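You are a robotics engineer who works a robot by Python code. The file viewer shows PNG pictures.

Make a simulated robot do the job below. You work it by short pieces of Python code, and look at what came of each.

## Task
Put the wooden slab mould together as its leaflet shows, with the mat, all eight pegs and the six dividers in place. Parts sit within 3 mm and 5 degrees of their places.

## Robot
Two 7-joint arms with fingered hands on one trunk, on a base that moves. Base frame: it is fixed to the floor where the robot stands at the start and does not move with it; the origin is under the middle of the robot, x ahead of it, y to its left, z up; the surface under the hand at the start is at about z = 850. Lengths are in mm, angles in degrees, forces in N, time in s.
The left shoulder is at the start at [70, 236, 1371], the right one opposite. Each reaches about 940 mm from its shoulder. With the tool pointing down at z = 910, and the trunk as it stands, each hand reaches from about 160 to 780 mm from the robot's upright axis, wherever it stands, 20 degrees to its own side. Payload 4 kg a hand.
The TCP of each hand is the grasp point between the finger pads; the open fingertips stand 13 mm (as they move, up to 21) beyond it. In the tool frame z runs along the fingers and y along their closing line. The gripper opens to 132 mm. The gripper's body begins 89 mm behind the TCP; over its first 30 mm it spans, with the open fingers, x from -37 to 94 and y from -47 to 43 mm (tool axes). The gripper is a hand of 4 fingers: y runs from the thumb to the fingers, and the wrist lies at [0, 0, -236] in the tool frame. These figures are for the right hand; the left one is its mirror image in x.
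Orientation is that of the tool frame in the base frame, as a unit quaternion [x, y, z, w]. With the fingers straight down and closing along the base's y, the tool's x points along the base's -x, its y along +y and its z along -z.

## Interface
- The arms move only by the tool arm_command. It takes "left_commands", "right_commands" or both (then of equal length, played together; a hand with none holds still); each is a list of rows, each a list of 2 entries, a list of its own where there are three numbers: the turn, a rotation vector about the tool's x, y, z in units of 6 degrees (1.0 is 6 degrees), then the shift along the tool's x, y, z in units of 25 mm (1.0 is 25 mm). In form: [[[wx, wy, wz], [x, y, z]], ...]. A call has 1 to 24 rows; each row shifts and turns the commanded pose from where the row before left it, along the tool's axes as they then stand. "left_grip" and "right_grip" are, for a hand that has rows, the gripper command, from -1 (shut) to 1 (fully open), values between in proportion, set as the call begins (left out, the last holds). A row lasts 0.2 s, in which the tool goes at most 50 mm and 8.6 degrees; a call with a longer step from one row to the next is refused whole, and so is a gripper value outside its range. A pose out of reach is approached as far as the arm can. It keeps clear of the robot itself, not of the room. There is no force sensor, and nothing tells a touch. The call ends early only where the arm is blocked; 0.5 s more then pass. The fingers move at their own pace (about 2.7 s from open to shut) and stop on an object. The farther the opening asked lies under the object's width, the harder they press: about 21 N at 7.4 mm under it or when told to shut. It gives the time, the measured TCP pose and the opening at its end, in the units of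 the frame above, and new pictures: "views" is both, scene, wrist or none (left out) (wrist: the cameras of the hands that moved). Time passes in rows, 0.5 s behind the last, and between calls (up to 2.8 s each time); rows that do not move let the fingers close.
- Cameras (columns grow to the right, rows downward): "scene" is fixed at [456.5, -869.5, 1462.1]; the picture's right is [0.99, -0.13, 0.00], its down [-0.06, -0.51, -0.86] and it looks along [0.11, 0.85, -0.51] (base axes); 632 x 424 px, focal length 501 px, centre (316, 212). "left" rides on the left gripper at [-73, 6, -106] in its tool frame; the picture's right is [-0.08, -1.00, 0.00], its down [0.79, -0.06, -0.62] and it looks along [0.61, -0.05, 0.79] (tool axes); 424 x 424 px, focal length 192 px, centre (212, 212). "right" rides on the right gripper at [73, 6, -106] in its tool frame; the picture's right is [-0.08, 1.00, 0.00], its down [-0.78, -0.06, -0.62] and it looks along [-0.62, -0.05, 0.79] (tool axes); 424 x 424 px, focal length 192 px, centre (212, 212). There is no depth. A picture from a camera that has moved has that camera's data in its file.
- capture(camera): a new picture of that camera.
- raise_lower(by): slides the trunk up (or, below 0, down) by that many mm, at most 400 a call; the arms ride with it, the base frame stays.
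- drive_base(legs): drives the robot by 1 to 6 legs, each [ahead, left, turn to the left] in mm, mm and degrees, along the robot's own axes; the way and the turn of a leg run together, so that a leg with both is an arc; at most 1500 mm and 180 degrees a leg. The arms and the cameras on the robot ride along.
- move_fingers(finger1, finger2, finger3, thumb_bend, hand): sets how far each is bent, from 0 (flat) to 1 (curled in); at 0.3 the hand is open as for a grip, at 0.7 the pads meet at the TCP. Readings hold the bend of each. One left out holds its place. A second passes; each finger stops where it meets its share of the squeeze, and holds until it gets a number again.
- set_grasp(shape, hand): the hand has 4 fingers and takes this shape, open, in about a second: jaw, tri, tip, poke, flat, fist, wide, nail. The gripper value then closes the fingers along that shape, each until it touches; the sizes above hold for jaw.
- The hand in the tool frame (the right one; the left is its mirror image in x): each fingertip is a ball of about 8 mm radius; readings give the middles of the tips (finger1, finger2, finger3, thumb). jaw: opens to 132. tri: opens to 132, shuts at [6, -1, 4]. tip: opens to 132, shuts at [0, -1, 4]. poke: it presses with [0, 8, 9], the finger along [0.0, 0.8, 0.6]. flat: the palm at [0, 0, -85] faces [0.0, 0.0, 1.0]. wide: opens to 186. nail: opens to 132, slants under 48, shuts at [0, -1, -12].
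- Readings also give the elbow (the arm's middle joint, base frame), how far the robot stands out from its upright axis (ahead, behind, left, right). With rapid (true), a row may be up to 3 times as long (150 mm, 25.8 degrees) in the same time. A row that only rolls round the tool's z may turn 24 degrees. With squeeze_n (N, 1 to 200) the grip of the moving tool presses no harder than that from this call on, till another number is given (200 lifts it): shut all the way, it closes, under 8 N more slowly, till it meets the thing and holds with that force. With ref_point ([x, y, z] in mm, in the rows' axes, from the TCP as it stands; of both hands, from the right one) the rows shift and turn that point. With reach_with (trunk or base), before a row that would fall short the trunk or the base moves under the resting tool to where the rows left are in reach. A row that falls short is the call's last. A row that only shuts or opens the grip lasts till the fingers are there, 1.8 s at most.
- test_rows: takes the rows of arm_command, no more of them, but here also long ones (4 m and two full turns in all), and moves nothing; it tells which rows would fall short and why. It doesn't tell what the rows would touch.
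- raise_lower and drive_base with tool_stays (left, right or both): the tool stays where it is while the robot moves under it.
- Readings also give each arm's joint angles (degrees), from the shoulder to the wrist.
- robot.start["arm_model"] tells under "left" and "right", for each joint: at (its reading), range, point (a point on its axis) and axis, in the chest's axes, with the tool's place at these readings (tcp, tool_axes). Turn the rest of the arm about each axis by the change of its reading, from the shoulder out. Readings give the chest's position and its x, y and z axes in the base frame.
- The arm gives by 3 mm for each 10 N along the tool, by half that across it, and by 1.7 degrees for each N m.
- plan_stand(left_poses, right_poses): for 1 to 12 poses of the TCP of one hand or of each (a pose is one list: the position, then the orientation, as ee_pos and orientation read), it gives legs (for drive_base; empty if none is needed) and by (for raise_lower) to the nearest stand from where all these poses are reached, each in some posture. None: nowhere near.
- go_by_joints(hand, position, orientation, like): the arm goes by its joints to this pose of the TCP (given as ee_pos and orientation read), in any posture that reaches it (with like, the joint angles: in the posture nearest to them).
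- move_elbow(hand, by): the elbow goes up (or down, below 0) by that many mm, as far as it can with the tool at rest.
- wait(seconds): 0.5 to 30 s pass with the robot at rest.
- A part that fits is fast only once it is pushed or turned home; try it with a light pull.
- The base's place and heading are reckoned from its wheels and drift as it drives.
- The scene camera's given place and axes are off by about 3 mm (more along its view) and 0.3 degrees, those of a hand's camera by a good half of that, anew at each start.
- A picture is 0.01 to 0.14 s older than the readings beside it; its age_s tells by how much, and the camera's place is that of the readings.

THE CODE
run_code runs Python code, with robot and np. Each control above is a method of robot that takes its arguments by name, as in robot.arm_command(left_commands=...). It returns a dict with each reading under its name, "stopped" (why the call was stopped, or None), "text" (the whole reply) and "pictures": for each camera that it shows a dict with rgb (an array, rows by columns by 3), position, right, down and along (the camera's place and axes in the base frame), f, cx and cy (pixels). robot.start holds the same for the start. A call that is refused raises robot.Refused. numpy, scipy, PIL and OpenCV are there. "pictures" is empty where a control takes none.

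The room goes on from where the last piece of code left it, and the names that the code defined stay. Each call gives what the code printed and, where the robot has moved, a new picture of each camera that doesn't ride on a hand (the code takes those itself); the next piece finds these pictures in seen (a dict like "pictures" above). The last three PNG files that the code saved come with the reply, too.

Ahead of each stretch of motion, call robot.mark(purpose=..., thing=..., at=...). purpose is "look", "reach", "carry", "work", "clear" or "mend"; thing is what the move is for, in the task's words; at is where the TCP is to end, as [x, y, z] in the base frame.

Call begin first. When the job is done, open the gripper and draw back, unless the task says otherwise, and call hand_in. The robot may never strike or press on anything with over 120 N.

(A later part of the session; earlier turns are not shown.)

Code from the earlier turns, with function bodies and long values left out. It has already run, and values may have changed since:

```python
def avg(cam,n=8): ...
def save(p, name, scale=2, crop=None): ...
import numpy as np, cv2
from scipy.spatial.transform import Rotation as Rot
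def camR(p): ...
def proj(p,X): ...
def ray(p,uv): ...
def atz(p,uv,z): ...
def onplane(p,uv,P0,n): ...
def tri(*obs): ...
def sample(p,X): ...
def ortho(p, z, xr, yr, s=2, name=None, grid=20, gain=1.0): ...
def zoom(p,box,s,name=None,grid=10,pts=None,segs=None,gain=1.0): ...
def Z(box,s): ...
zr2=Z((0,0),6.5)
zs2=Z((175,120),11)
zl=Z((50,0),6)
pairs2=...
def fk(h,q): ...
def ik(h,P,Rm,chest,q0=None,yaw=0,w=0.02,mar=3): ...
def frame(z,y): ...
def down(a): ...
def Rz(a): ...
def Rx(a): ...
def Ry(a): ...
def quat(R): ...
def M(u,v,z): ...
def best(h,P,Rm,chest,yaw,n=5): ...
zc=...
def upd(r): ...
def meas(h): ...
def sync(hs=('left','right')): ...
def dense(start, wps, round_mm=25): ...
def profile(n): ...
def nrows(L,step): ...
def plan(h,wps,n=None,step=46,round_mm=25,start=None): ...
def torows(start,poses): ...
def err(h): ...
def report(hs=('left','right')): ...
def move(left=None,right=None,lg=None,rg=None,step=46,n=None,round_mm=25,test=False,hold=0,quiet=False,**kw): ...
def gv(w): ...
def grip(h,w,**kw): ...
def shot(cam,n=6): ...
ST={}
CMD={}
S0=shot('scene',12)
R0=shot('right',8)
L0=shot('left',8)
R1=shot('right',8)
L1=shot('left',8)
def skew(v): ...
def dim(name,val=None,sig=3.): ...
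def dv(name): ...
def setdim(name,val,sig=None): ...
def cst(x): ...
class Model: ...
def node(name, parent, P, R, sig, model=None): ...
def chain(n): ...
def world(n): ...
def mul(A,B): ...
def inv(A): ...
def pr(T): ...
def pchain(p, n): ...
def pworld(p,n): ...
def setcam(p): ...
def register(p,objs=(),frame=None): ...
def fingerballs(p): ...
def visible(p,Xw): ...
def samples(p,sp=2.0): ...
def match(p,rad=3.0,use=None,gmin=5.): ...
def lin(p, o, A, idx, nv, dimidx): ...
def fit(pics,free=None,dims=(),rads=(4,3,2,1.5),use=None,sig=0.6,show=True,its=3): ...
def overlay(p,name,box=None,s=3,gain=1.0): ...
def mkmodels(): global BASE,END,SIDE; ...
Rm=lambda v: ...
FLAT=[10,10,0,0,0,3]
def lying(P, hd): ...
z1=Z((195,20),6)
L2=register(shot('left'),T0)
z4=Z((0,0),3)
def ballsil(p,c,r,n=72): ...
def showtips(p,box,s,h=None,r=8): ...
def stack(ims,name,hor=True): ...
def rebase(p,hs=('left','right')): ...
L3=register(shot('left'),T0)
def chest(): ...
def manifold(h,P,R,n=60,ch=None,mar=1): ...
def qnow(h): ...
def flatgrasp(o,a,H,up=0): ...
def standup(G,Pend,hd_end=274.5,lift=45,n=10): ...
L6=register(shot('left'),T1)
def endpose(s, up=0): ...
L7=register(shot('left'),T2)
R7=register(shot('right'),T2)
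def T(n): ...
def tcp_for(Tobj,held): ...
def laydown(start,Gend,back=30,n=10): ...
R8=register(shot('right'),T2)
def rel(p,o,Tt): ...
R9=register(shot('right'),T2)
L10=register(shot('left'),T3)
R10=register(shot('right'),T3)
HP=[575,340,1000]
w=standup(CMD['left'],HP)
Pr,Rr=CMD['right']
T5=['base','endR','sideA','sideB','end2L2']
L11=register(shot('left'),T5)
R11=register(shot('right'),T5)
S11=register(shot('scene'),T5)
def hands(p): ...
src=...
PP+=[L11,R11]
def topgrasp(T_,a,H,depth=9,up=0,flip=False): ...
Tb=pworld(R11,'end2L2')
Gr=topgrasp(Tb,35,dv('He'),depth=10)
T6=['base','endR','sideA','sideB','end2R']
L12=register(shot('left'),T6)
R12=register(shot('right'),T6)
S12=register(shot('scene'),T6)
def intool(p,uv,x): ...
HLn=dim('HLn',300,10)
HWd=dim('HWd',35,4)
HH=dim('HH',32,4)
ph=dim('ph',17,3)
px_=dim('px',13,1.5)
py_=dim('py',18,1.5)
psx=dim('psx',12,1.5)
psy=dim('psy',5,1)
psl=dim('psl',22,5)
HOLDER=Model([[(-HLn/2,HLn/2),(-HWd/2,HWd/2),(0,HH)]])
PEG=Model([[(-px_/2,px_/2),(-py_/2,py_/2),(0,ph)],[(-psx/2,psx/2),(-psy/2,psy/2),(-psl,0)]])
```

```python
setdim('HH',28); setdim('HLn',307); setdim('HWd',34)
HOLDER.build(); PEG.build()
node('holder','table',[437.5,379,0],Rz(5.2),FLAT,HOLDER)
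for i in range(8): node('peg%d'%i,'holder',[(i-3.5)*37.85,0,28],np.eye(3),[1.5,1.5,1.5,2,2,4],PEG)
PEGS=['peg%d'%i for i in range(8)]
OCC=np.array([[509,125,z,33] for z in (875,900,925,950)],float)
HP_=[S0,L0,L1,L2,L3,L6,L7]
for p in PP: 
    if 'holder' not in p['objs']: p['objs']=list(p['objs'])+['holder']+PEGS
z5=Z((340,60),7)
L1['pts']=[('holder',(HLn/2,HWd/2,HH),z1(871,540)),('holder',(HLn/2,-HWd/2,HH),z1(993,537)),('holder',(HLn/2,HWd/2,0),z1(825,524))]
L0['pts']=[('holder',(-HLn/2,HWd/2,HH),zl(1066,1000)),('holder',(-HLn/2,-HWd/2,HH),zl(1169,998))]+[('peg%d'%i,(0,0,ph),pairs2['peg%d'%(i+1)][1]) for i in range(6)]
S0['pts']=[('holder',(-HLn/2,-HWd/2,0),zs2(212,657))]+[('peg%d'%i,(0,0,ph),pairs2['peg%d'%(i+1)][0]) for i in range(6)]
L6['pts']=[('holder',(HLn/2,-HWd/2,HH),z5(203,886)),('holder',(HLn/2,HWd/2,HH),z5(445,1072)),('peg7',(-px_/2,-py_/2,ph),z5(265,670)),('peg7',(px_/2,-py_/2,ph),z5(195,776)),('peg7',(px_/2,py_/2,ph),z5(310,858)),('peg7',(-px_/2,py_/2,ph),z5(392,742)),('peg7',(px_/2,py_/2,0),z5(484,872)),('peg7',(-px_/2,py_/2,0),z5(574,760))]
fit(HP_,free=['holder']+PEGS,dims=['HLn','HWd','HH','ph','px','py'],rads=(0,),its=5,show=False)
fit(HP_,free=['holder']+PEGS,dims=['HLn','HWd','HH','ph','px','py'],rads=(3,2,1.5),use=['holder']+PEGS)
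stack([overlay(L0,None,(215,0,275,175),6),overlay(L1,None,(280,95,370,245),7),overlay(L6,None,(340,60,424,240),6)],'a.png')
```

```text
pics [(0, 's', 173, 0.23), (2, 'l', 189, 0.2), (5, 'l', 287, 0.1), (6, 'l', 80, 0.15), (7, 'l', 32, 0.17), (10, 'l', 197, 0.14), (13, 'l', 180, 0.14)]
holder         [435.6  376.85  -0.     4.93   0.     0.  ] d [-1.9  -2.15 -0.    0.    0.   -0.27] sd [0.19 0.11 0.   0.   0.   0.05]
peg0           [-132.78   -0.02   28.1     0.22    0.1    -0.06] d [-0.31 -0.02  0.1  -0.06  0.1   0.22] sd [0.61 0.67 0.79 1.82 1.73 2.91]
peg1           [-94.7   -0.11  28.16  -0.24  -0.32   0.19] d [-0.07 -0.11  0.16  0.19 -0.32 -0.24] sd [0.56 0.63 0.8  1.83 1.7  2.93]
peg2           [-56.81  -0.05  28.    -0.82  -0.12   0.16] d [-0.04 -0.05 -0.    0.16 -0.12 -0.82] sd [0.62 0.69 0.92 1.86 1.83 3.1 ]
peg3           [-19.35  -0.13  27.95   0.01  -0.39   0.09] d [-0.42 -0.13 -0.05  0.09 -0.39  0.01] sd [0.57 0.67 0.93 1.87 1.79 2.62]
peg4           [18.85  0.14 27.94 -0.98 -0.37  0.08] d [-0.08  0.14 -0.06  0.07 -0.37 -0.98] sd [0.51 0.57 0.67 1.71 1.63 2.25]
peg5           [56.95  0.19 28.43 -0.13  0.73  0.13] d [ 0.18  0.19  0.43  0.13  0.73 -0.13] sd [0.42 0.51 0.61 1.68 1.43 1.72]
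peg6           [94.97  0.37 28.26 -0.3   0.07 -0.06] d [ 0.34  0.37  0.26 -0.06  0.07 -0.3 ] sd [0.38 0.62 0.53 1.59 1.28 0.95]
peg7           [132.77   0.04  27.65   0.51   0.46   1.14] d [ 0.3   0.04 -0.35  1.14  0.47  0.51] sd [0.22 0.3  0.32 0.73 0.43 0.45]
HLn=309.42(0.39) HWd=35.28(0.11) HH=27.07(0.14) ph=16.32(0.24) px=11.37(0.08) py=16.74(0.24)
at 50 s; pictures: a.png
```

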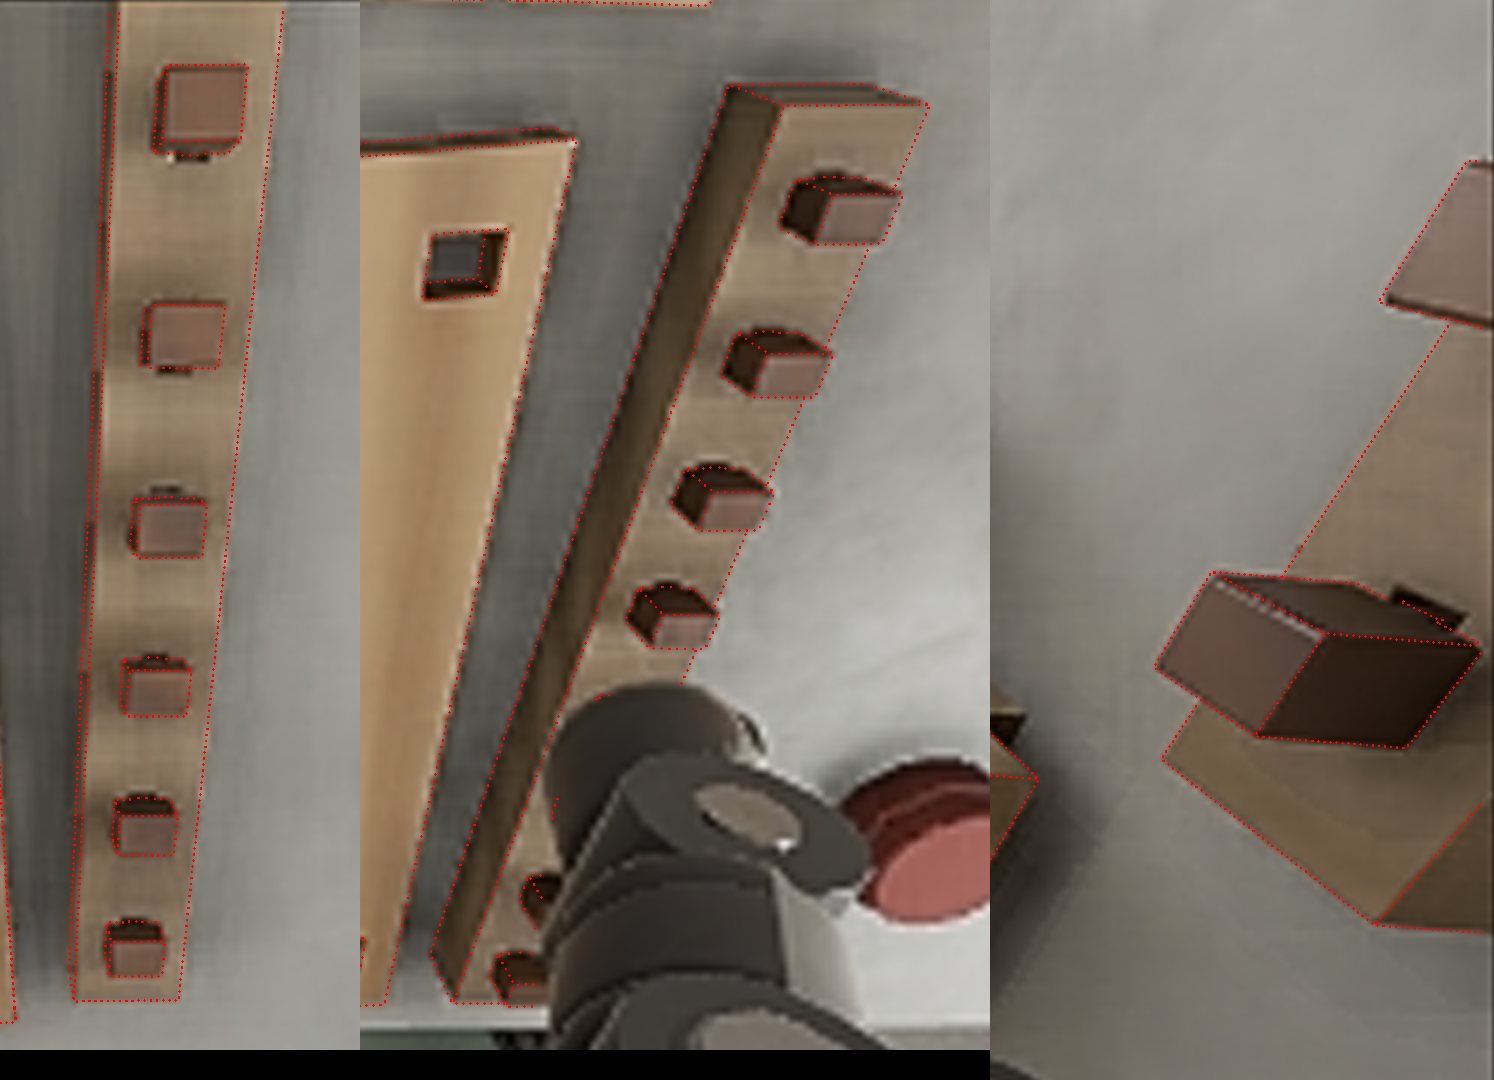

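```python
for p in PP: p.pop('pts',None)
HX=['holder']+PEGS
PP+=[L12,R12]
for p in (L12,R12): p['objs']=list(p['objs'])+HX
rebase(R12)
def flatgrasp(o,a,H,up=0,dc=0):
    return mul(world(o),(np.array([a,7.3+up,H/2+0.5+dc]),frame([0,-1,0],[0,0,1])))
G=flatgrasp('sideB',28,dv('Hs'),55,-2); G2=(G[0]+[0,0,25],G[1]); print(pr(G))
wl=laydown(CMD['left'],G2,back=40)+[G]
Gp=tcp_for(endpose(1,9.5),'end2R'); print(pr(Gp))
P0,R0_=CMD['right']; wr=[(P0+[3,-10,0],R0_)]
Pe=Gp[0]+[0,0,25]
for k in (1/3,2/3): wr.append((P0+(Pe-P0)*[k,k,k*k]+[0,-15,0],Rz(180*k)@R0_))
wr+=[(Pe,Gp[1]),Gp]
robot.mark(purpose='carry',thing='second end board',at=tcp_for(endpose(1),'end2R')[0].round().tolist())
move(left=wl,right=wr,lg=gv(97),step=47)
T6=['base','endR','sideA','sideB','end2R']+HX
L13=register(shot('left'),T6); R13=register(shot('right'),T6); S13=register(shot('scene'),T6)
fit([L13,R13,S13],free=hands(L13),rads=(5,3,2,1.5),show=True)
fit([L12,R12,L13,R13,S13],free=['end2R']+hands(L13)+hands(L12),rads=(2,1.5))
print('rel',rel(R13,'end2R',endpose(1)))
overlay(L13,'a.png'); overlay(R13,'b.png')
```

```text
[ 440.92  468.91  920.13    9.03    0.   -180.  ]
[659.83 322.7  929.15   4.68  -0.68 179.19]
left hand would fall short: row 10, 11, 12 (row 10: joint 4 at its end (1 is at the shoulder); short by 3.0 mm and 2.0 degrees; another posture of the arm reaches the last pose; with reach_with the robot looks for a place from which the rows are in reach)
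left fingertips at the last pose, as now bent (base frame): [[425.0, 417.0, 915.0], [448.0, 420.0, 915.0], [470.0, 424.0, 914.0], [432.0, 520.0, 916.0]]
right fingertips at the last pose, as now bent (base frame): [[682.0, 315.0, 924.0], [659.0, 313.0, 924.0], [636.0, 311.0, 923.0], [657.0, 340.0, 926.0]]
Traceback (most recent call last):
  File "code38", line 17, in <module>
    move(left=wl,right=wr,lg=gv(97),step=47)
    ~~~~^^^^^^^^^^^^^^^^^^^^^^^^^^^^^^^^^^^^
RuntimeError: not in reach; nothing moved
at 50 s; pictures: scene
```

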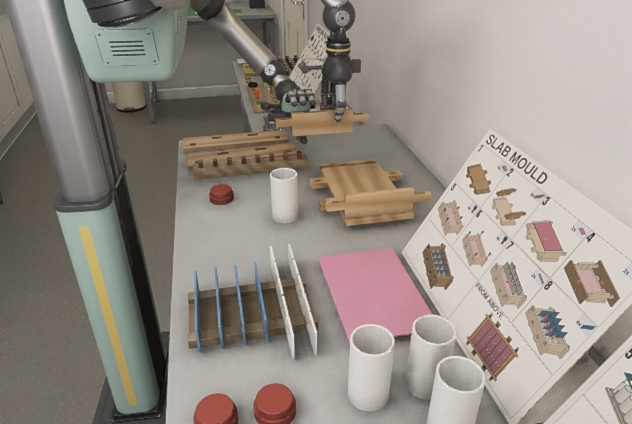

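```python
def trace(h,ps,q=None,every=1,ch=None):
    q=qnow(h) if q is None else q; ch=chest() if ch is None else ch
    for i,(P,R) in enumerate(ps):
        q,e=ik(h,P,R,ch,q,mar=1)
        if i%every==0 or e>0.5: print(i,P.round(),q.round(),round(e,1),(fk(h,q)[2][3]+ch).round())
    return q
G=flatgrasp('sideB',28,dv('Hs'),50,-2); G2=(G[0]+[25,10,30],G[1])
wl=laydown(CMD['left'],G2,back=40)+[(G[0]+[0,0,12],G[1]),G]
wl=[(P+np.array([30,45,0])*np.sin(np.pi*min(1,i/10)),R) for i,(P,R) in enumerate(wl)]
ps=move(left=wl,right=wr,step=47,test=True)
trace('left',ps['left'],every=2)
```

```text
25 rows: every row is in reach
left fingertips at the last pose, as now bent (base frame): [[425.0, 417.0, 910.0], [448.0, 420.0, 910.0], [470.0, 425.0, 909.0], [432.0, 520.0, 911.0]]
right fingertips at the last pose, as now bent (base frame): [[682.0, 315.0, 924.0], [659.0, 313.0, 924.0], [636.0, 311.0, 923.0], [657.0, 340.0, 926.0]]
0 [ 575.  350. 1001.] [ 25.  68. -73. 101.  -5.  55.  37.] 0.0 [ 336.  750. 1233.]
2 [ 572.  390. 1001.] [ 26.  73. -73. 101.  -7.  56.  37.] 0.0 [ 326.  762. 1259.]
4 [ 570.  412. 1000.] [ 30.  79. -73. 105. -13.  51.  35.] 0.0 [ 317.  773. 1290.]
6 [568. 433. 998.] [ 32.  83. -73. 109. -20.  44.  34.] 0.0 [ 307.  779. 1315.]
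8 [563. 451. 995.] [ 35.  86. -72. 113. -27.  37.  33.] 0.0 [ 298.  783. 1334.]
10 [556. 465. 991.] [ 37.  89. -70. 117. -33.  29.  34.] 0.0 [ 291.  785. 1348.]
12 [546. 476. 986.] [ 38.  90. -68. 122. -39.  21.  36.] 0.0 [ 286.  786. 1357.]
14 [534. 483. 979.] [ 39.  91. -67. 127. -45.  11.  39.] 0.0 [ 286.  786. 1359.]
16 [519. 485. 972.] [ 41.  89. -66. 132. -53.   1.  45.] 0.0 [ 294.  785. 1352.]
18 [502. 485. 964.] [ 42.  85. -66. 136. -62.  -9.  53.] 0.0 [ 311.  781. 1335.]
20 [484. 482. 955.] [ 44.  77. -67. 140. -75. -19.  65.] 0.0 [ 343.  770. 1304.]
22 [457. 475. 939.] [ 57.  68. -86. 143. -83. -27.  81.] 0.0 [ 396.  749. 1288.]
24 [441. 469. 915.] [ 54.  67. -88. 142. -80. -33.  81.] 0.0 [ 395.  745. 1273.]
at 50 s; pictures: scene
```

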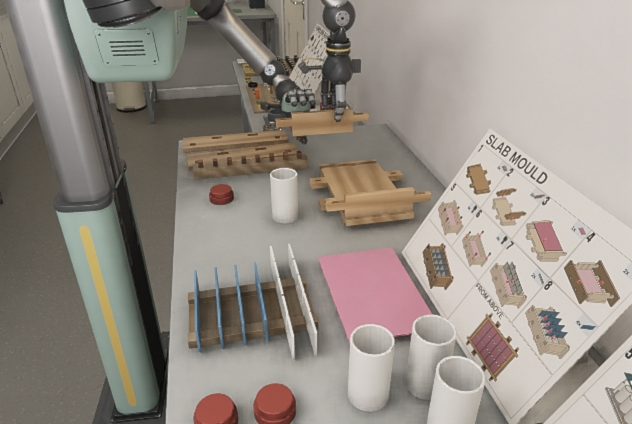

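```python
robot.mark(purpose='carry',thing='second end board',at=tcp_for(endpose(1),'end2R')[0].round().tolist())
move(left=wl,right=wr,lg=gv(97),step=47.5,n=25)
T6=['base','endR','sideA','sideB','end2R']+HX
L13=register(shot('left'),T6); R13=register(shot('right'),T6); S13=register(shot('scene'),T6)
fit([L13,R13,S13],free=hands(L13),rads=(5,3,2,1.5),show=True)
fit([L12,R12,L13,R13,S13],free=['end2R']+hands(L13)+hands(L12),rads=(2,1.5))
print('rel',rel(R13,'end2R',endpose(1)))
overlay(L13,'a.png'); overlay(R13,'b.png')
```

```text
left pos [436.6 469.1 915.7] err [-4.32  0.19  0.57] rot [ 0.11  0.12 -0.08] w 95.8 q [59, 67, -94, 143, -79, -33, 82]
right pos [656.9 321.7 928.3] err [-2.93 -1.   -0.85] rot [ 0.21  0.03 -0.43] w 10.7 q [94, -14, -120, 77, -61, 9, -92]
pics [(30, 'l', 1339, 0.19), (31, 'r', 731, 0.23), (32, 's', 634, 0.21)]
left@56.30     [ 437.2   469.98  915.51    8.9     0.32 -179.93] d [ 0.03  0.53 -0.06 -0.03  0.08 -0.03] sd [0.04 0.05 0.04 0.03 0.03 0.02]
right@56.30    [657.3  322.58 929.4    4.21  -0.72 179.37] d [ 0.36  0.26  0.5  -0.06  0.02 -0.04] sd [0.12 0.17 0.13 0.03 0.06 0.03]
pics [(27, 'l', 734, 0.14), (28, 'r', 646, 0.13), (30, 'l', 1339, 0.19), (31, 'r', 758, 0.22), (32, 's', 637, 0.21)]
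end2R          [  36.42   -4.05   48.11 -179.75    0.74  178.98] d [ 1.42 -2.75 -0.37  1.02 -0.73  0.25] sd [0.11 0.17 0.16 0.16 0.06 0.04]
left@56.30     [ 437.19  469.97  915.51    8.9     0.32 -179.93] d [ 0.03  0.52 -0.06 -0.03  0.09 -0.03] sd [0.04 0.05 0.04 0.03 0.03 0.02]
right@56.30    [657.3  322.57 929.39   4.21  -0.72 179.37] d [ 0.36  0.25  0.5  -0.06  0.02 -0.04] sd [0.12 0.16 0.13 0.03 0.06 0.03]
left@50.30     [ 575.92  339.62 1001.22    4.55   -0.09   89.81] d [-0.79 -0.85  0.16 -0.02 -0.04 -0.03] sd [0.14 0.14 0.2  0.05 0.04 0.04]
right@50.30    [ 660.9   338.72 1017.76 -176.14   -0.54 -179.76] d [ 0.58 -0.53 -0.52  0.02 -0.05 -0.03] sd [0.14 0.13 0.19 0.04 0.04 0.03]
rel [ 2.38 -0.08 10.01 -0.39 -0.01 -0.55]
at 56 s; pictures: scene, a.png, b.png
```

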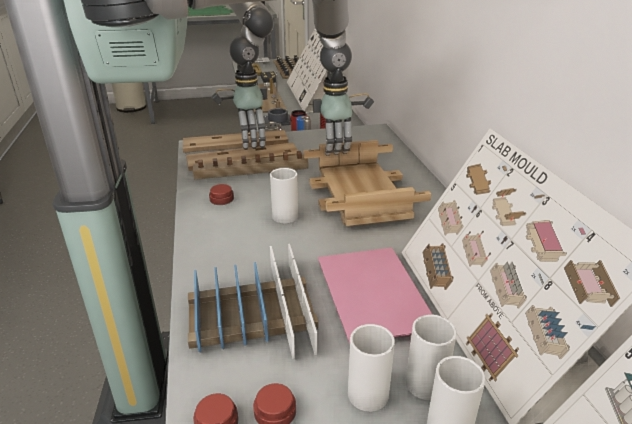

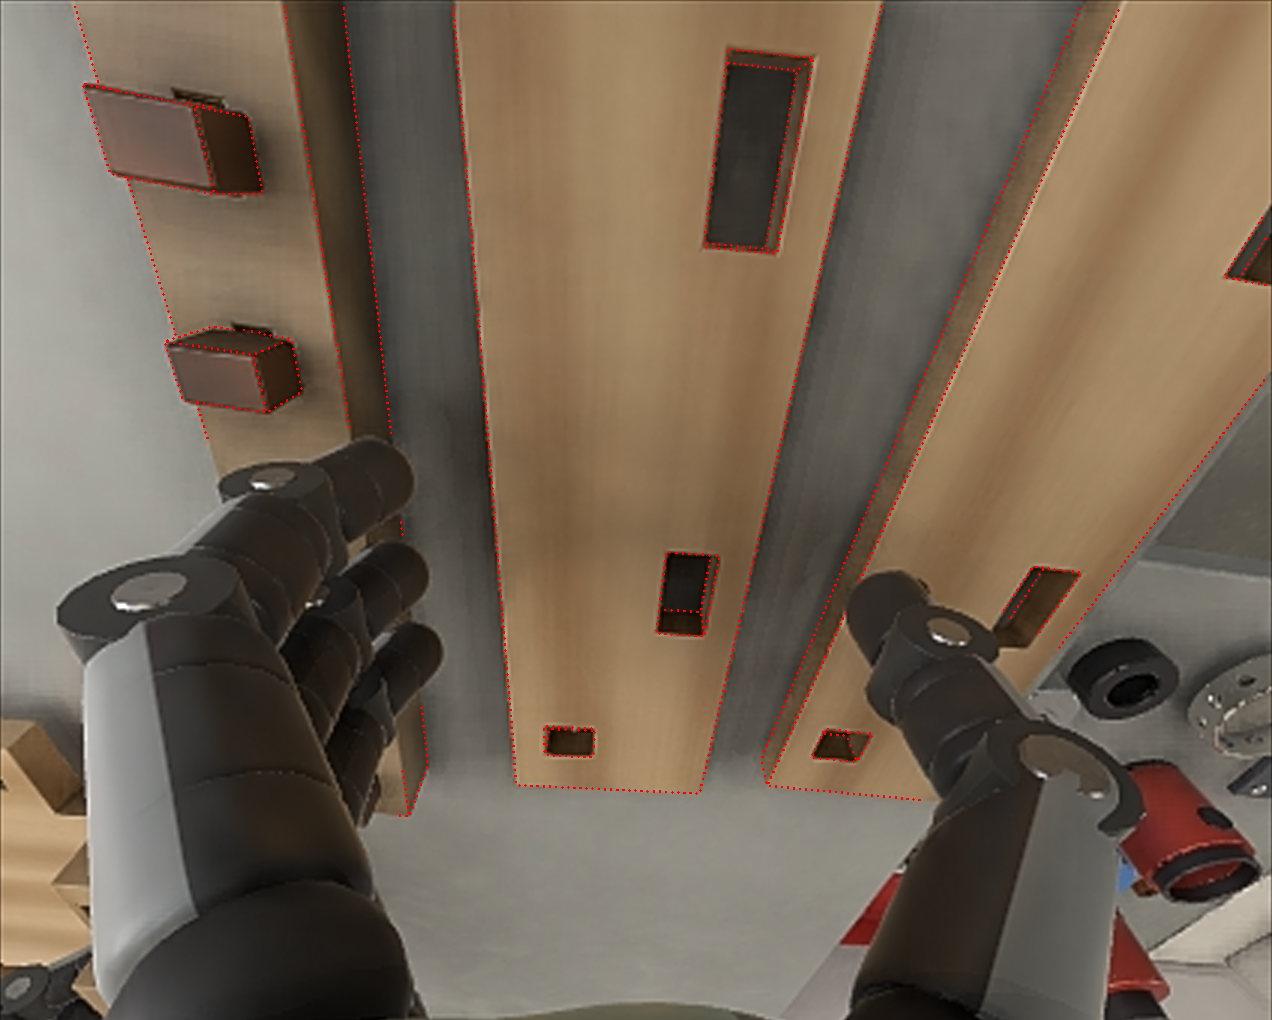

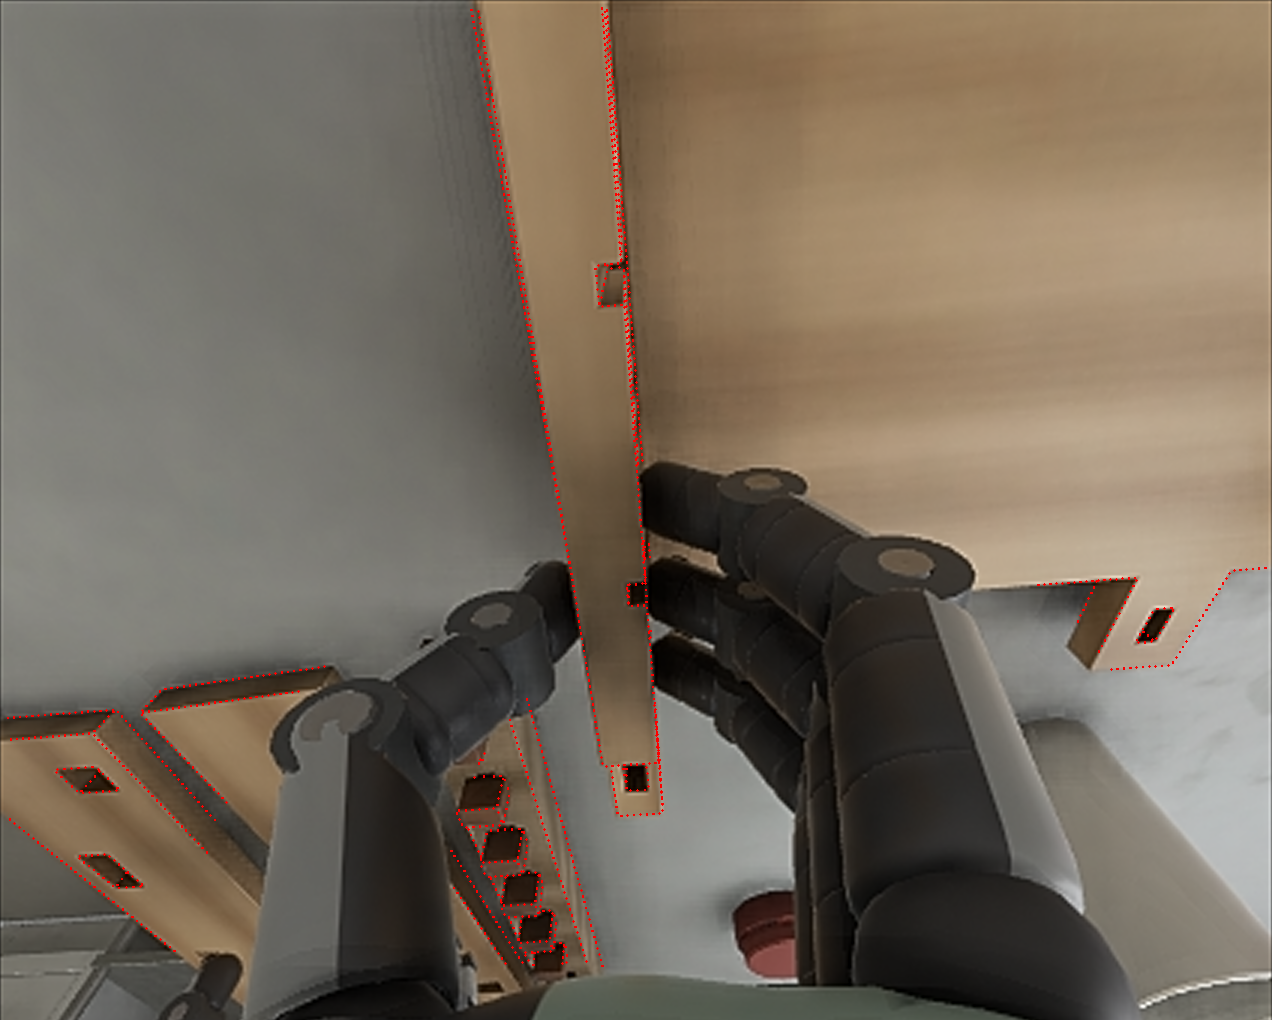

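```python
PP+=[L13,R13]
rebase(R13)
move(right=[tcp_for(endpose(1,7.5),'end2R')],n=2)
R14=register(shot('right'),T6); S14=register(shot('scene'),T6)
fit([R14,S14],free=[R14['alias']['right']],rads=(4,2,1.5))
print('rel',rel(R14,'end2R',endpose(1)),'hand-cmd',pworld(R14,'right')[0]-CMD['right'][0])
```

```text
right pos [661.2 321.8 927.4] err [ 1.51 -0.86  0.5 ] rot [-0.27 -0.15  0.52] w 10.7 q [94, -15, -121, 76, -61, 10, -93]
pics [(33, 'r', 703, 0.24), (34, 's', 637, 0.21)]
right@57.10    [661.09 322.56 926.57   5.08  -0.88 178.66] d [ 0.32  0.31 -0.21 -0.06 -0.   -0.11] sd [0.13 0.2  0.13 0.04 0.06 0.04]
rel [-1.49  0.27  7.24  0.31  0.15  0.31] hand-cmd [ 1.4  -0.1  -0.34]
at 57 s; pictures: scene
```

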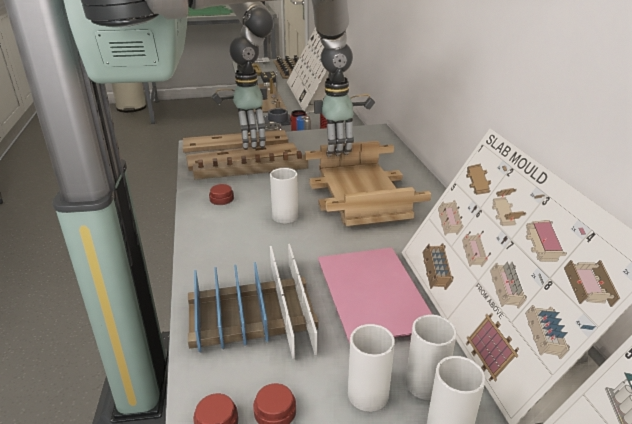

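```python
upd(robot.wait(seconds=1.0)); report()
R15=register(shot('right'),T6); L15=register(shot('left'),T6)
fit([R15,L15],free=hands(R15),rads=(4,2,1.5))
print('rel',rel(R15,'end2R',endpose(1)),'hand-cmd',pworld(R15,'right')[0]-CMD['right'][0])
print(np.abs(R15['rgb']-R14['rgb']).mean(),np.abs(L15['rgb']-L13['rgb']).mean())
```

```text
left pos [436.7 469.1 915.7] err [-0.49 -0.87  0.19] rot [-0.04 -0.1   0.05] w 95.8 q [59, 67, -94, 143, -79, -33, 82]
right pos [661.2 321.6 927.5] err [ 1.51 -1.06  0.6 ] rot [-0.27 -0.15  0.52] w 10.7 q [94, -15, -121, 76, -61, 10, -93]
pics [(35, 'r', 702, 0.23), (36, 'l', 1337, 0.18)]
left@58.10     [ 437.29  469.93  915.52    8.89    0.36 -179.97] d [ 0.03  0.48 -0.03  0.01  0.05 -0.04] sd [0.04 0.05 0.04 0.03 0.03 0.02]
right@58.10    [661.01 322.39 926.64   5.1   -0.91 178.68] d [ 0.27  0.34 -0.23 -0.05 -0.03 -0.1 ] sd [0.13 0.2  0.14 0.04 0.06 0.04]
rel [-1.42  0.4   7.34  0.3   0.18  0.34] hand-cmd [ 1.32 -0.26 -0.27]
4.1348076 2.2386987
at 58 s; pictures: scene
```

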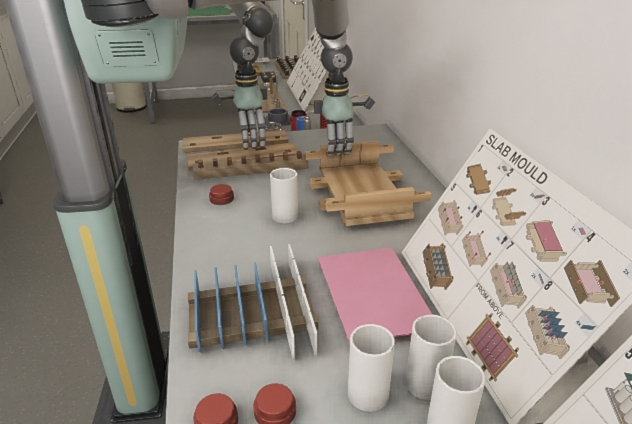

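```python
def blend(A,B,k): return A[0]+(B[0]-A[0])*k, A[1]@Rot.from_rotvec(Rot.from_matrix(A[1].T@B[1]).as_rotvec()*k).as_matrix()
rebase(R15,['right'])
Gt=blend(tcp_for(mul(pworld(R15,'end2R'),(np.array([0,0,-1.0]),np.eye(3))),'end2R'),tcp_for(endpose(1,6.3),'end2R'),0.8)
move(right=[Gt],n=2)
R16=register(shot('right'),T6)
fit([R16],free=[R16['alias']['right']],rads=(4,2,1.5))
print('rel',rel(R16,'end2R',endpose(1)),'hand-cmd',pworld(R16,'right')[0]-CMD['right'][0])
```

```text
right pos [659.6 322.7 923.8] err [-0.36  0.1  -1.89] rot [-0.1   0.12  0.22] w 10.7 q [93, -15, -121, 76, -61, 10, -93]
pics [(37, 'r', 777, 0.24)]
right@59.00    [659.65 323.26 925.28   4.8   -0.71 178.91] d [ 0.72  0.25  0.67 -0.01 -0.01 -0.21] sd [0.12 0.1  0.13 0.03 0.06 0.02]
rel [ 0.02 -0.57  5.86  0.07 -0.02  0.03] hand-cmd [-0.31  0.66 -0.41]
at 59 s; pictures: scene
```

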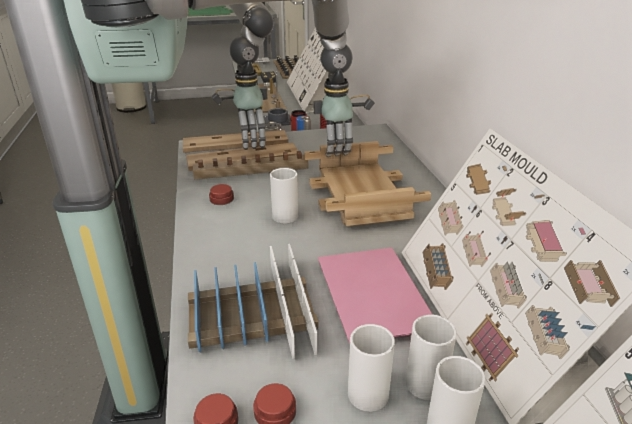

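```python
P,R=CMD['right']
move(right=[(P+[0,0,-7.8],R)],n=4)
R17=register(shot('right'),T6); S17=register(shot('scene'),T6)
node('end2R2','right',*T('end2R'),[1,.7,1,.5,1,1],END); R17['objs']=S17['objs']=['base','endR','sideA','sideB','end2R2']+HX
fit([R17,S17],free=['end2R2',R17['alias']['right']],rads=(3,2,1.5))
print('rel',rel(R17,'end2R2',endpose(1)),'hand-cmd',pworld(R17,'right')[0]-CMD['right'][0])
overlay(S17,'b.png',(295,125,440,235),9)
```

```text
right pos [660.4 322.2 919. ] err [ 0.44 -0.4   1.11] rot [0.13 0.02 0.11] w 10.2 q [93, -15, -121, 75, -60, 10, -93]
pics [(38, 'r', 835, 0.23), (39, 's', 661, 0.21)]
end2R2         [  36.57   -4.36   47.9  -179.65    0.53  179.22] d [ 0.14 -0.3  -0.21 -0.24  0.21  0.1 ] sd [0.22 0.29 0.27 0.29 0.14 0.06]
right@60.00    [660.03 322.45 919.59   4.84  -0.73 178.9 ] d [ 0.26  0.35  0.35 -0.11  0.04 -0.07] sd [0.12 0.09 0.12 0.03 0.06 0.02]
rel [-0.45 -0.06  0.39  0.32  0.21 -0.02] hand-cmd [ 0.07 -0.16  1.7 ]
at 60 s; pictures: scene, b.png
```

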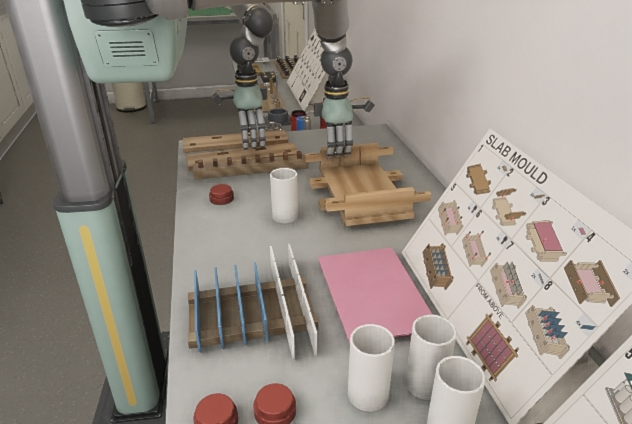

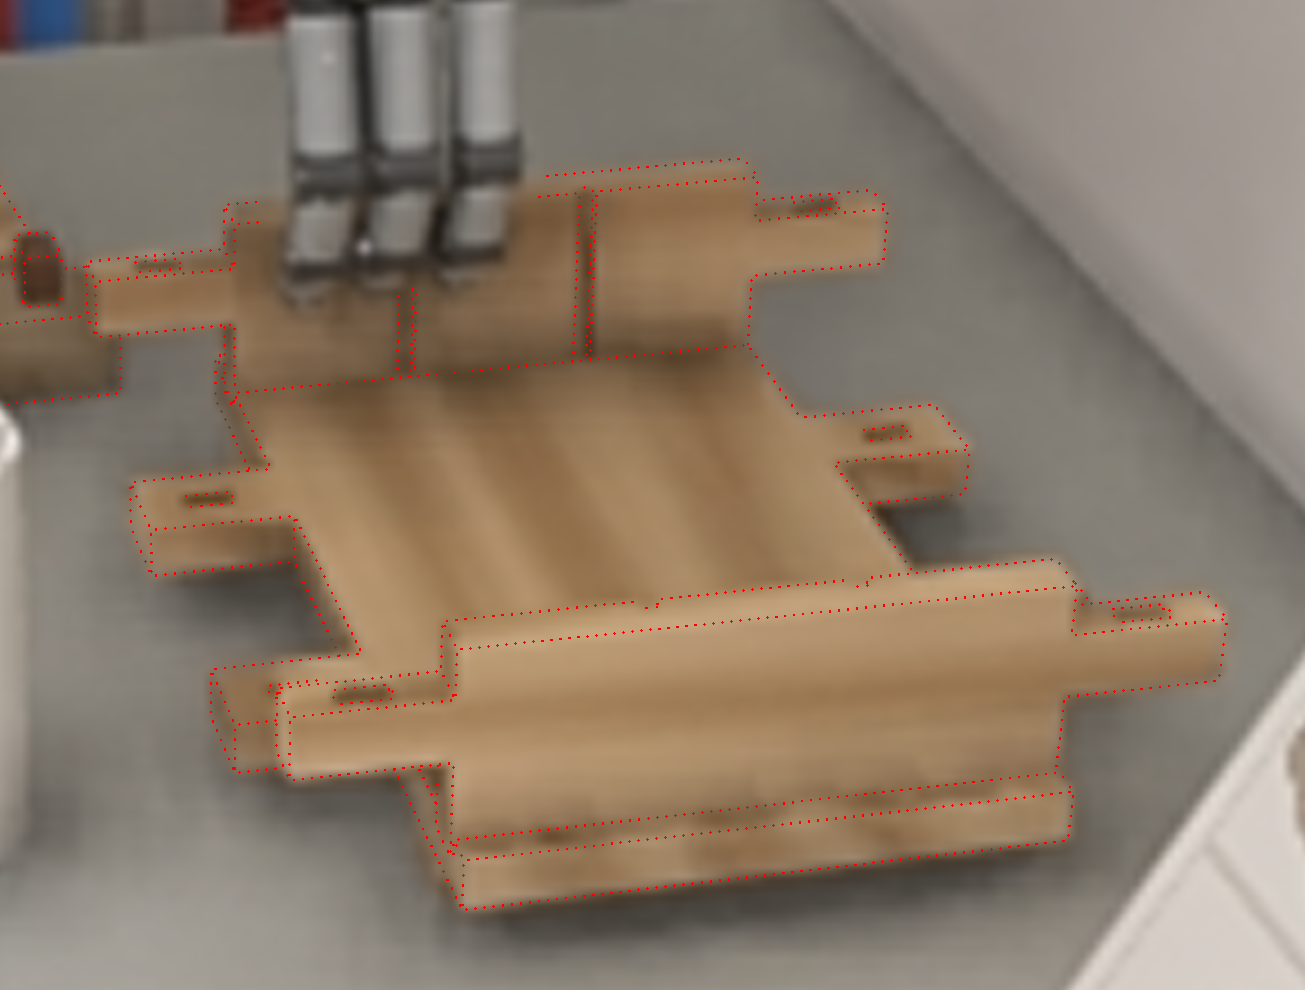

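```python
node('endL','base',*mul(inv(world('base')),pworld(R17,'end2R2')),[1,1,.3,1,.2,.5],END)
Mw=dim('Mw',155,4); Ml=dim('Ml',237,4); Mt=dim('Mt',3,1.5)
MAT=Model([[(-Mw/2,Mw/2),(-Ml/2,Ml/2),(0,Mt)]])
print([atz(R0,zr2(*u),866) for u in [(1117,733),(1242,1197),(368,876)]],tri((S0,zc(890,163)),(R0,zr2(1117,733))),tri((S0,zc(1330,104)),(R0,zr2(1242,1197))))
node('mat','table',[650,-171,12],Rz(4.8),[10,10,5,1,1,3],MAT)
MP=[S0,R0,R1,L6,L7,R8,R9]
for p in MP: p['objs']=list(p['objs'])+['mat']
R0['pts']=[('mat',(-Mw/2,Ml/2,Mt),zr2(1117,733)),('mat',(Mw/2,Ml/2,Mt),zr2(1242,1197)),('mat',(-Mw/2,-Ml/2,Mt),zr2(368,876))]
S0['pts']=[('mat',(-Mw/2,Ml/2,Mt),zc(890,163)),('mat',(Mw/2,Ml/2,Mt),zc(1330,104))]
R8['pts']=[('mat',(Mw/2,Ml/2,Mt),z4(173,373))]
fit(MP,free=['mat'],dims=['Mw','Ml','Mt'],rads=(0,),its=5,show=False)
for p in MP: p.pop('pts',None)
fit(MP,free=['mat'],dims=['Mw','Ml','Mt'],rads=(3,2,1.5),use=['mat'])
stack([overlay(L6,None,(235,55,290,150),9),overlay(R8,None,(0,0,100,170),5),overlay(S0,None,(305,235,445,350),5)],'a.png')
stack([zoom(L6,(235,55,290,150),9,grid=0),zoom(R8,(0,0,100,170),5,grid=0)],'b.png')
```

```text
Traceback (most recent call last):
  File "code45", line 5, in <module>
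    print([atz(R0,zr2(*u),866) for u in [(1117,733),(1242,1197),(368,876)]],tri((S0,zc(890,163)),(R0,zr2(1117,733))),tri((S0,zc(1330,104)),(R0,zr2(1242,1197))))
                                                                                    ~~^^^^^^^^^
TypeError: 'int' object is not callable
at 60 s; pictures: none, as the robot has not moved
```

```python
zc=Z((170,230),6)
print([atz(R0,zr2(*u),866) for u in [(1117,733),(1242,1197),(368,876)]],tri((S0,zc(890,163)),(R0,zr2(1117,733))),tri((S0,zc(1330,104)),(R0,zr2(1242,1197))))
node('mat','table',[650,-171,12],Rz(4.8),[10,10,5,1,1,3],MAT)
MP=[S0,R0,R1,L6,L7,R8,R9]
for p in MP: p['objs']=list(p['objs'])+['mat']
R0['pts']=[('mat',(-Mw/2,Ml/2,Mt),zr2(1117,733)),('mat',(Mw/2,Ml/2,Mt),zr2(1242,1197)),('mat',(-Mw/2,-Ml/2,Mt),zr2(368,876))]
S0['pts']=[('mat',(-Mw/2,Ml/2,Mt),zc(890,163)),('mat',(Mw/2,Ml/2,Mt),zc(1330,104))]
R8['pts']=[('mat',(Mw/2,Ml/2,Mt),z4(173,373))]
fit(MP,free=['mat'],dims=['Mw','Ml','Mt'],rads=(0,),its=5,show=False)
for p in MP: p.pop('pts',None)
fit(MP,free=['mat'],dims=['Mw','Ml','Mt'],rads=(3,2,1.5),use=['mat'])
stack([overlay(L6,None,(235,55,290,150),9),overlay(R8,None,(0,0,100,170),5),overlay(S0,None,(305,235,445,350),5)],'a.png')
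stack([zoom(L6,(235,55,290,150),9,grid=0),zoom(R8,(0,0,100,170),5,grid=0)],'b.png')
```

```text
[array([561.7 , -61.75, 866.  ]), array([715.43, -48.14, 866.  ]), array([ 582.68, -299.37,  866.  ])] (array([561.9 , -61.78, 865.86]), [0.08, 0.1]) (array([715.82, -48.1 , 866.25]), [0.23, 0.2])
pics [(0, 's', 79, 0.05), (1, 'r', 209, 0.13), (4, 'r', 31, 0.12), (10, 'l', 41, 0.13), (13, 'l', 42, 0.16), (17, 'r', 149, 0.06), (19, 'r', 122, 0.05)]
mat            [ 649.45 -173.62   11.94    4.99    0.13   -0.09] d [-0.55 -2.62 -0.06 -0.1   0.12  0.19] sd [0.1  0.22 0.22 0.1  0.13 0.06]
Mw=156.24(0.15) Ml=238.06(0.46) Mt=3.71(0.10)
at 60 s; pictures: a.png, b.png
```

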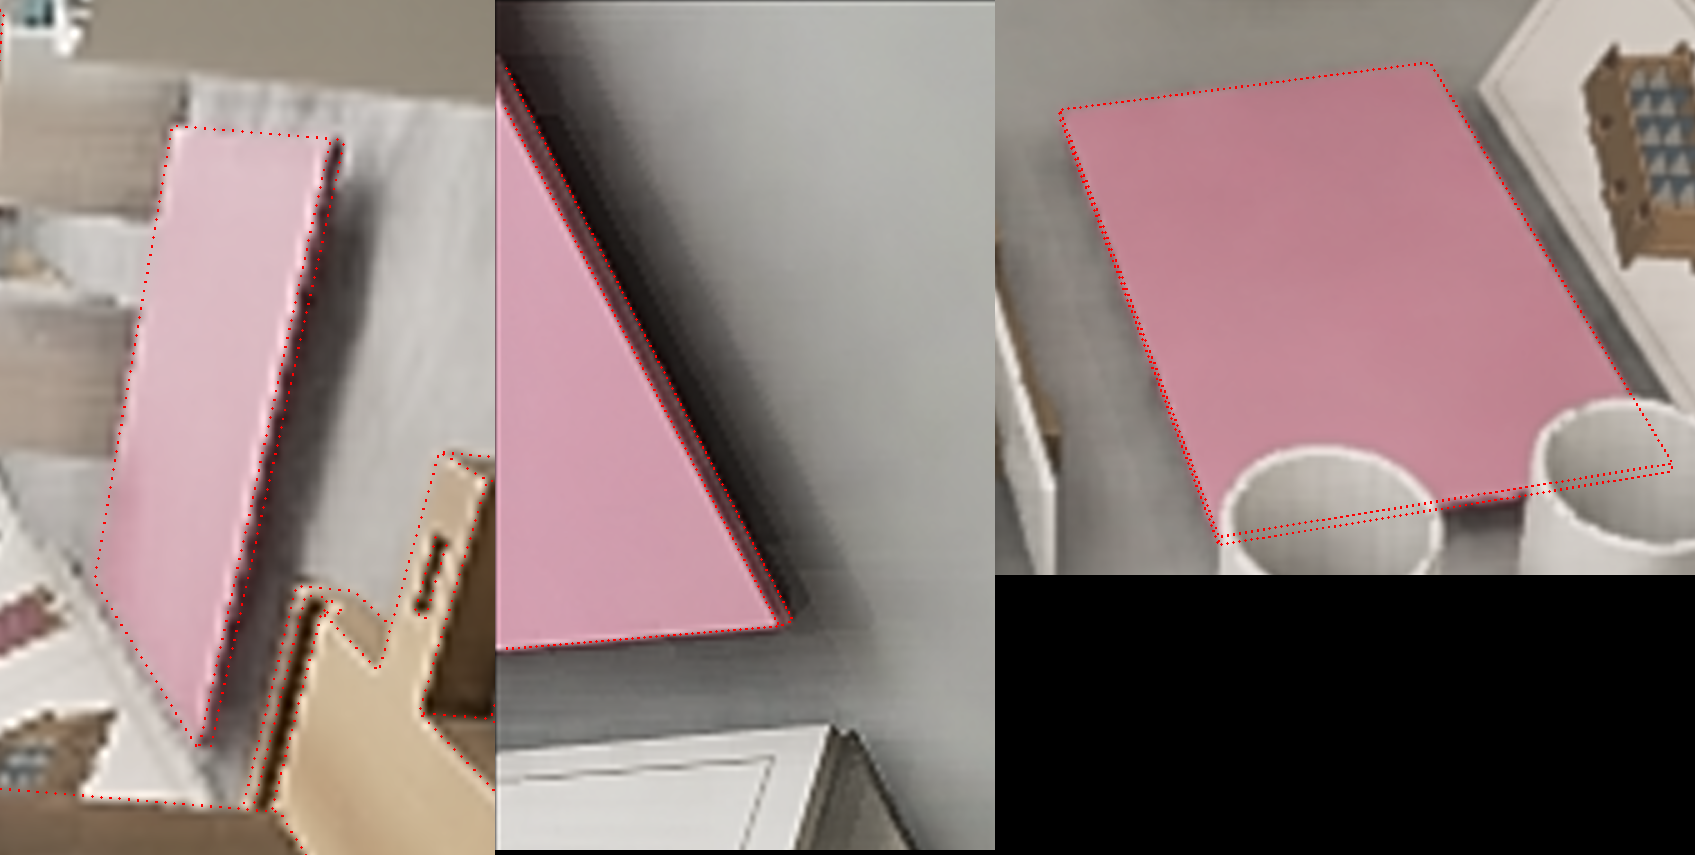

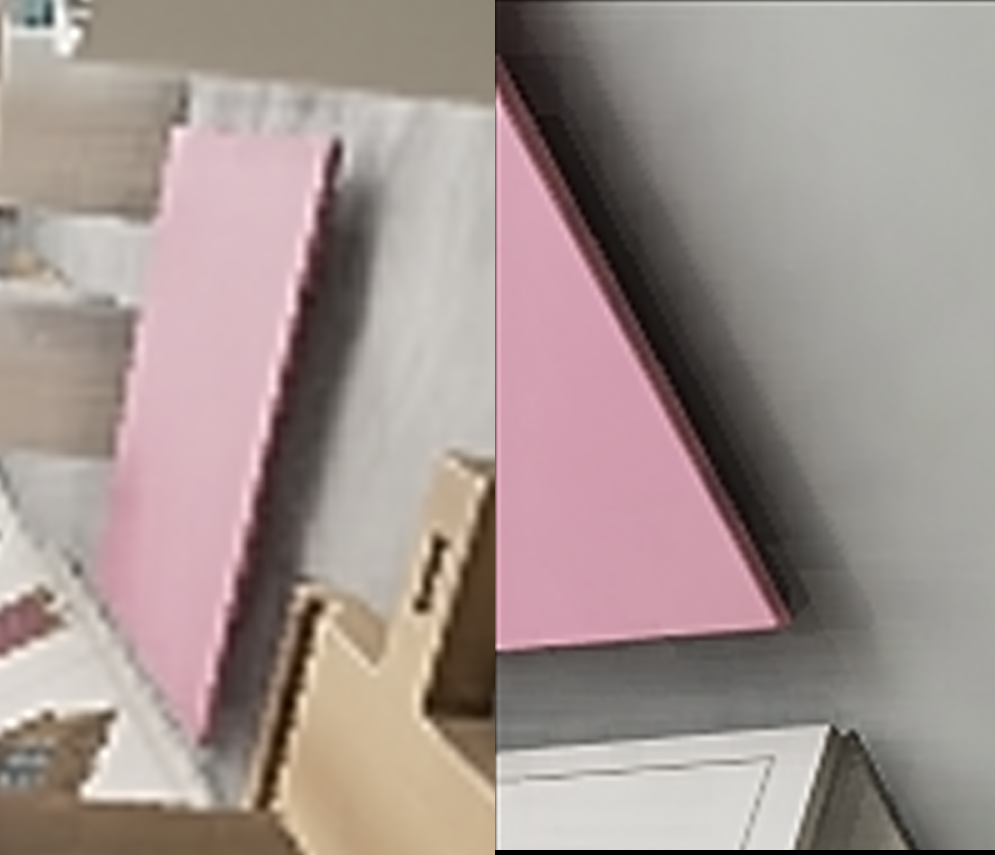

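```python
src=open('lib3.py').read()
src=src.replace("    n+=hold\n","    for h in PS: PS[h]=[CMD[h]]*pre+PS[h]\n    n+=hold+pre\n").replace("quiet=False,check=True,","quiet=False,check=True,pre=0,")
open('lib3.py','w').write(src); exec(src)
print('leaflet top',tri((S0,(489.4,128.2)),(R1,(63/2.5,686/2.5))),'foot',tri((S0,zc(1390,135)),(R0,zr2(1236,1232)),(R8,z4(203,436))))
Tm=world('mat'); print(Tm[0])
def matgrasp(Tm,up=0,du=0): return mul(Tm,(np.array([du,0,dv('Mt')+up]),down(180)))
Gm=matgrasp(Tm,50,-3); P,R=CMD['right']
robot.mark(purpose='reach',thing='mat',at=matgrasp(Tm)[0].round().tolist())
wr=[(P+[0,0,55],R),blend((P+[0,0,60],R),(Gm[0]+[0,0,60],Gm[1]),0.75),(Gm[0]+[0,0,30],Gm[1]),Gm]
move(right=wr,rg=1,pre=3)
r=upd(robot.set_grasp(shape='wide',hand='right')); print(ST['right_fingertips'],ST['right_gripper_width'],ST['right_bend'])
T7=['base','endR','endL','sideA','sideB','mat']+HX
R18=register(shot('right'),T7); S18=register(shot('scene'),T7)
fit([R18,S18],free=[R18['alias']['right'],'endL'],rads=(4,2,1.5))
overlay(R18,'a.png')
```

```text
leaflet top (array([ 886.47,  -37.85, 1114.23]), [0.32, 0.45]) foot (array([736.57, -54.2 , 855.67]), [0.1, 0.2, 0.44])
[ 649.45 -173.62  862.77]
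right pos [ 647.2 -172.3  915.6] err [ 0.62  1.48 -0.88] rot [ 0.26 -0.11  0.12] w 131.8 q [95, 62, -122, 105, -62, -5, -54]
[[23.2, 102.6, -11.8], [-0.4, 100.7, -12.5], [-22.8, 101.8, -12.1], [-0.2, -101.6, -15.6]] 183.7 [0.03, 0.03, 0.02, 0.0]
pics [(40, 'r', 485, 0.09), (41, 's', 541, 0.15)]
right@68.00    [ 647.14 -171.82  917.31  -84.86    0.02  179.92] d [ 0.77  0.42  1.41 -0.15  0.04 -0.1 ] sd [0.11 0.26 0.07 0.04 0.07 0.03]
endL           [  0.44 127.81  21.21 179.96   0.21  -0.01] d [-0.01 -0.23 -0.05  0.33  0.01 -0.02] sd [0.97 0.84 0.28 0.87 0.19 0.45]
at 68 s; pictures: scene, a.png
```

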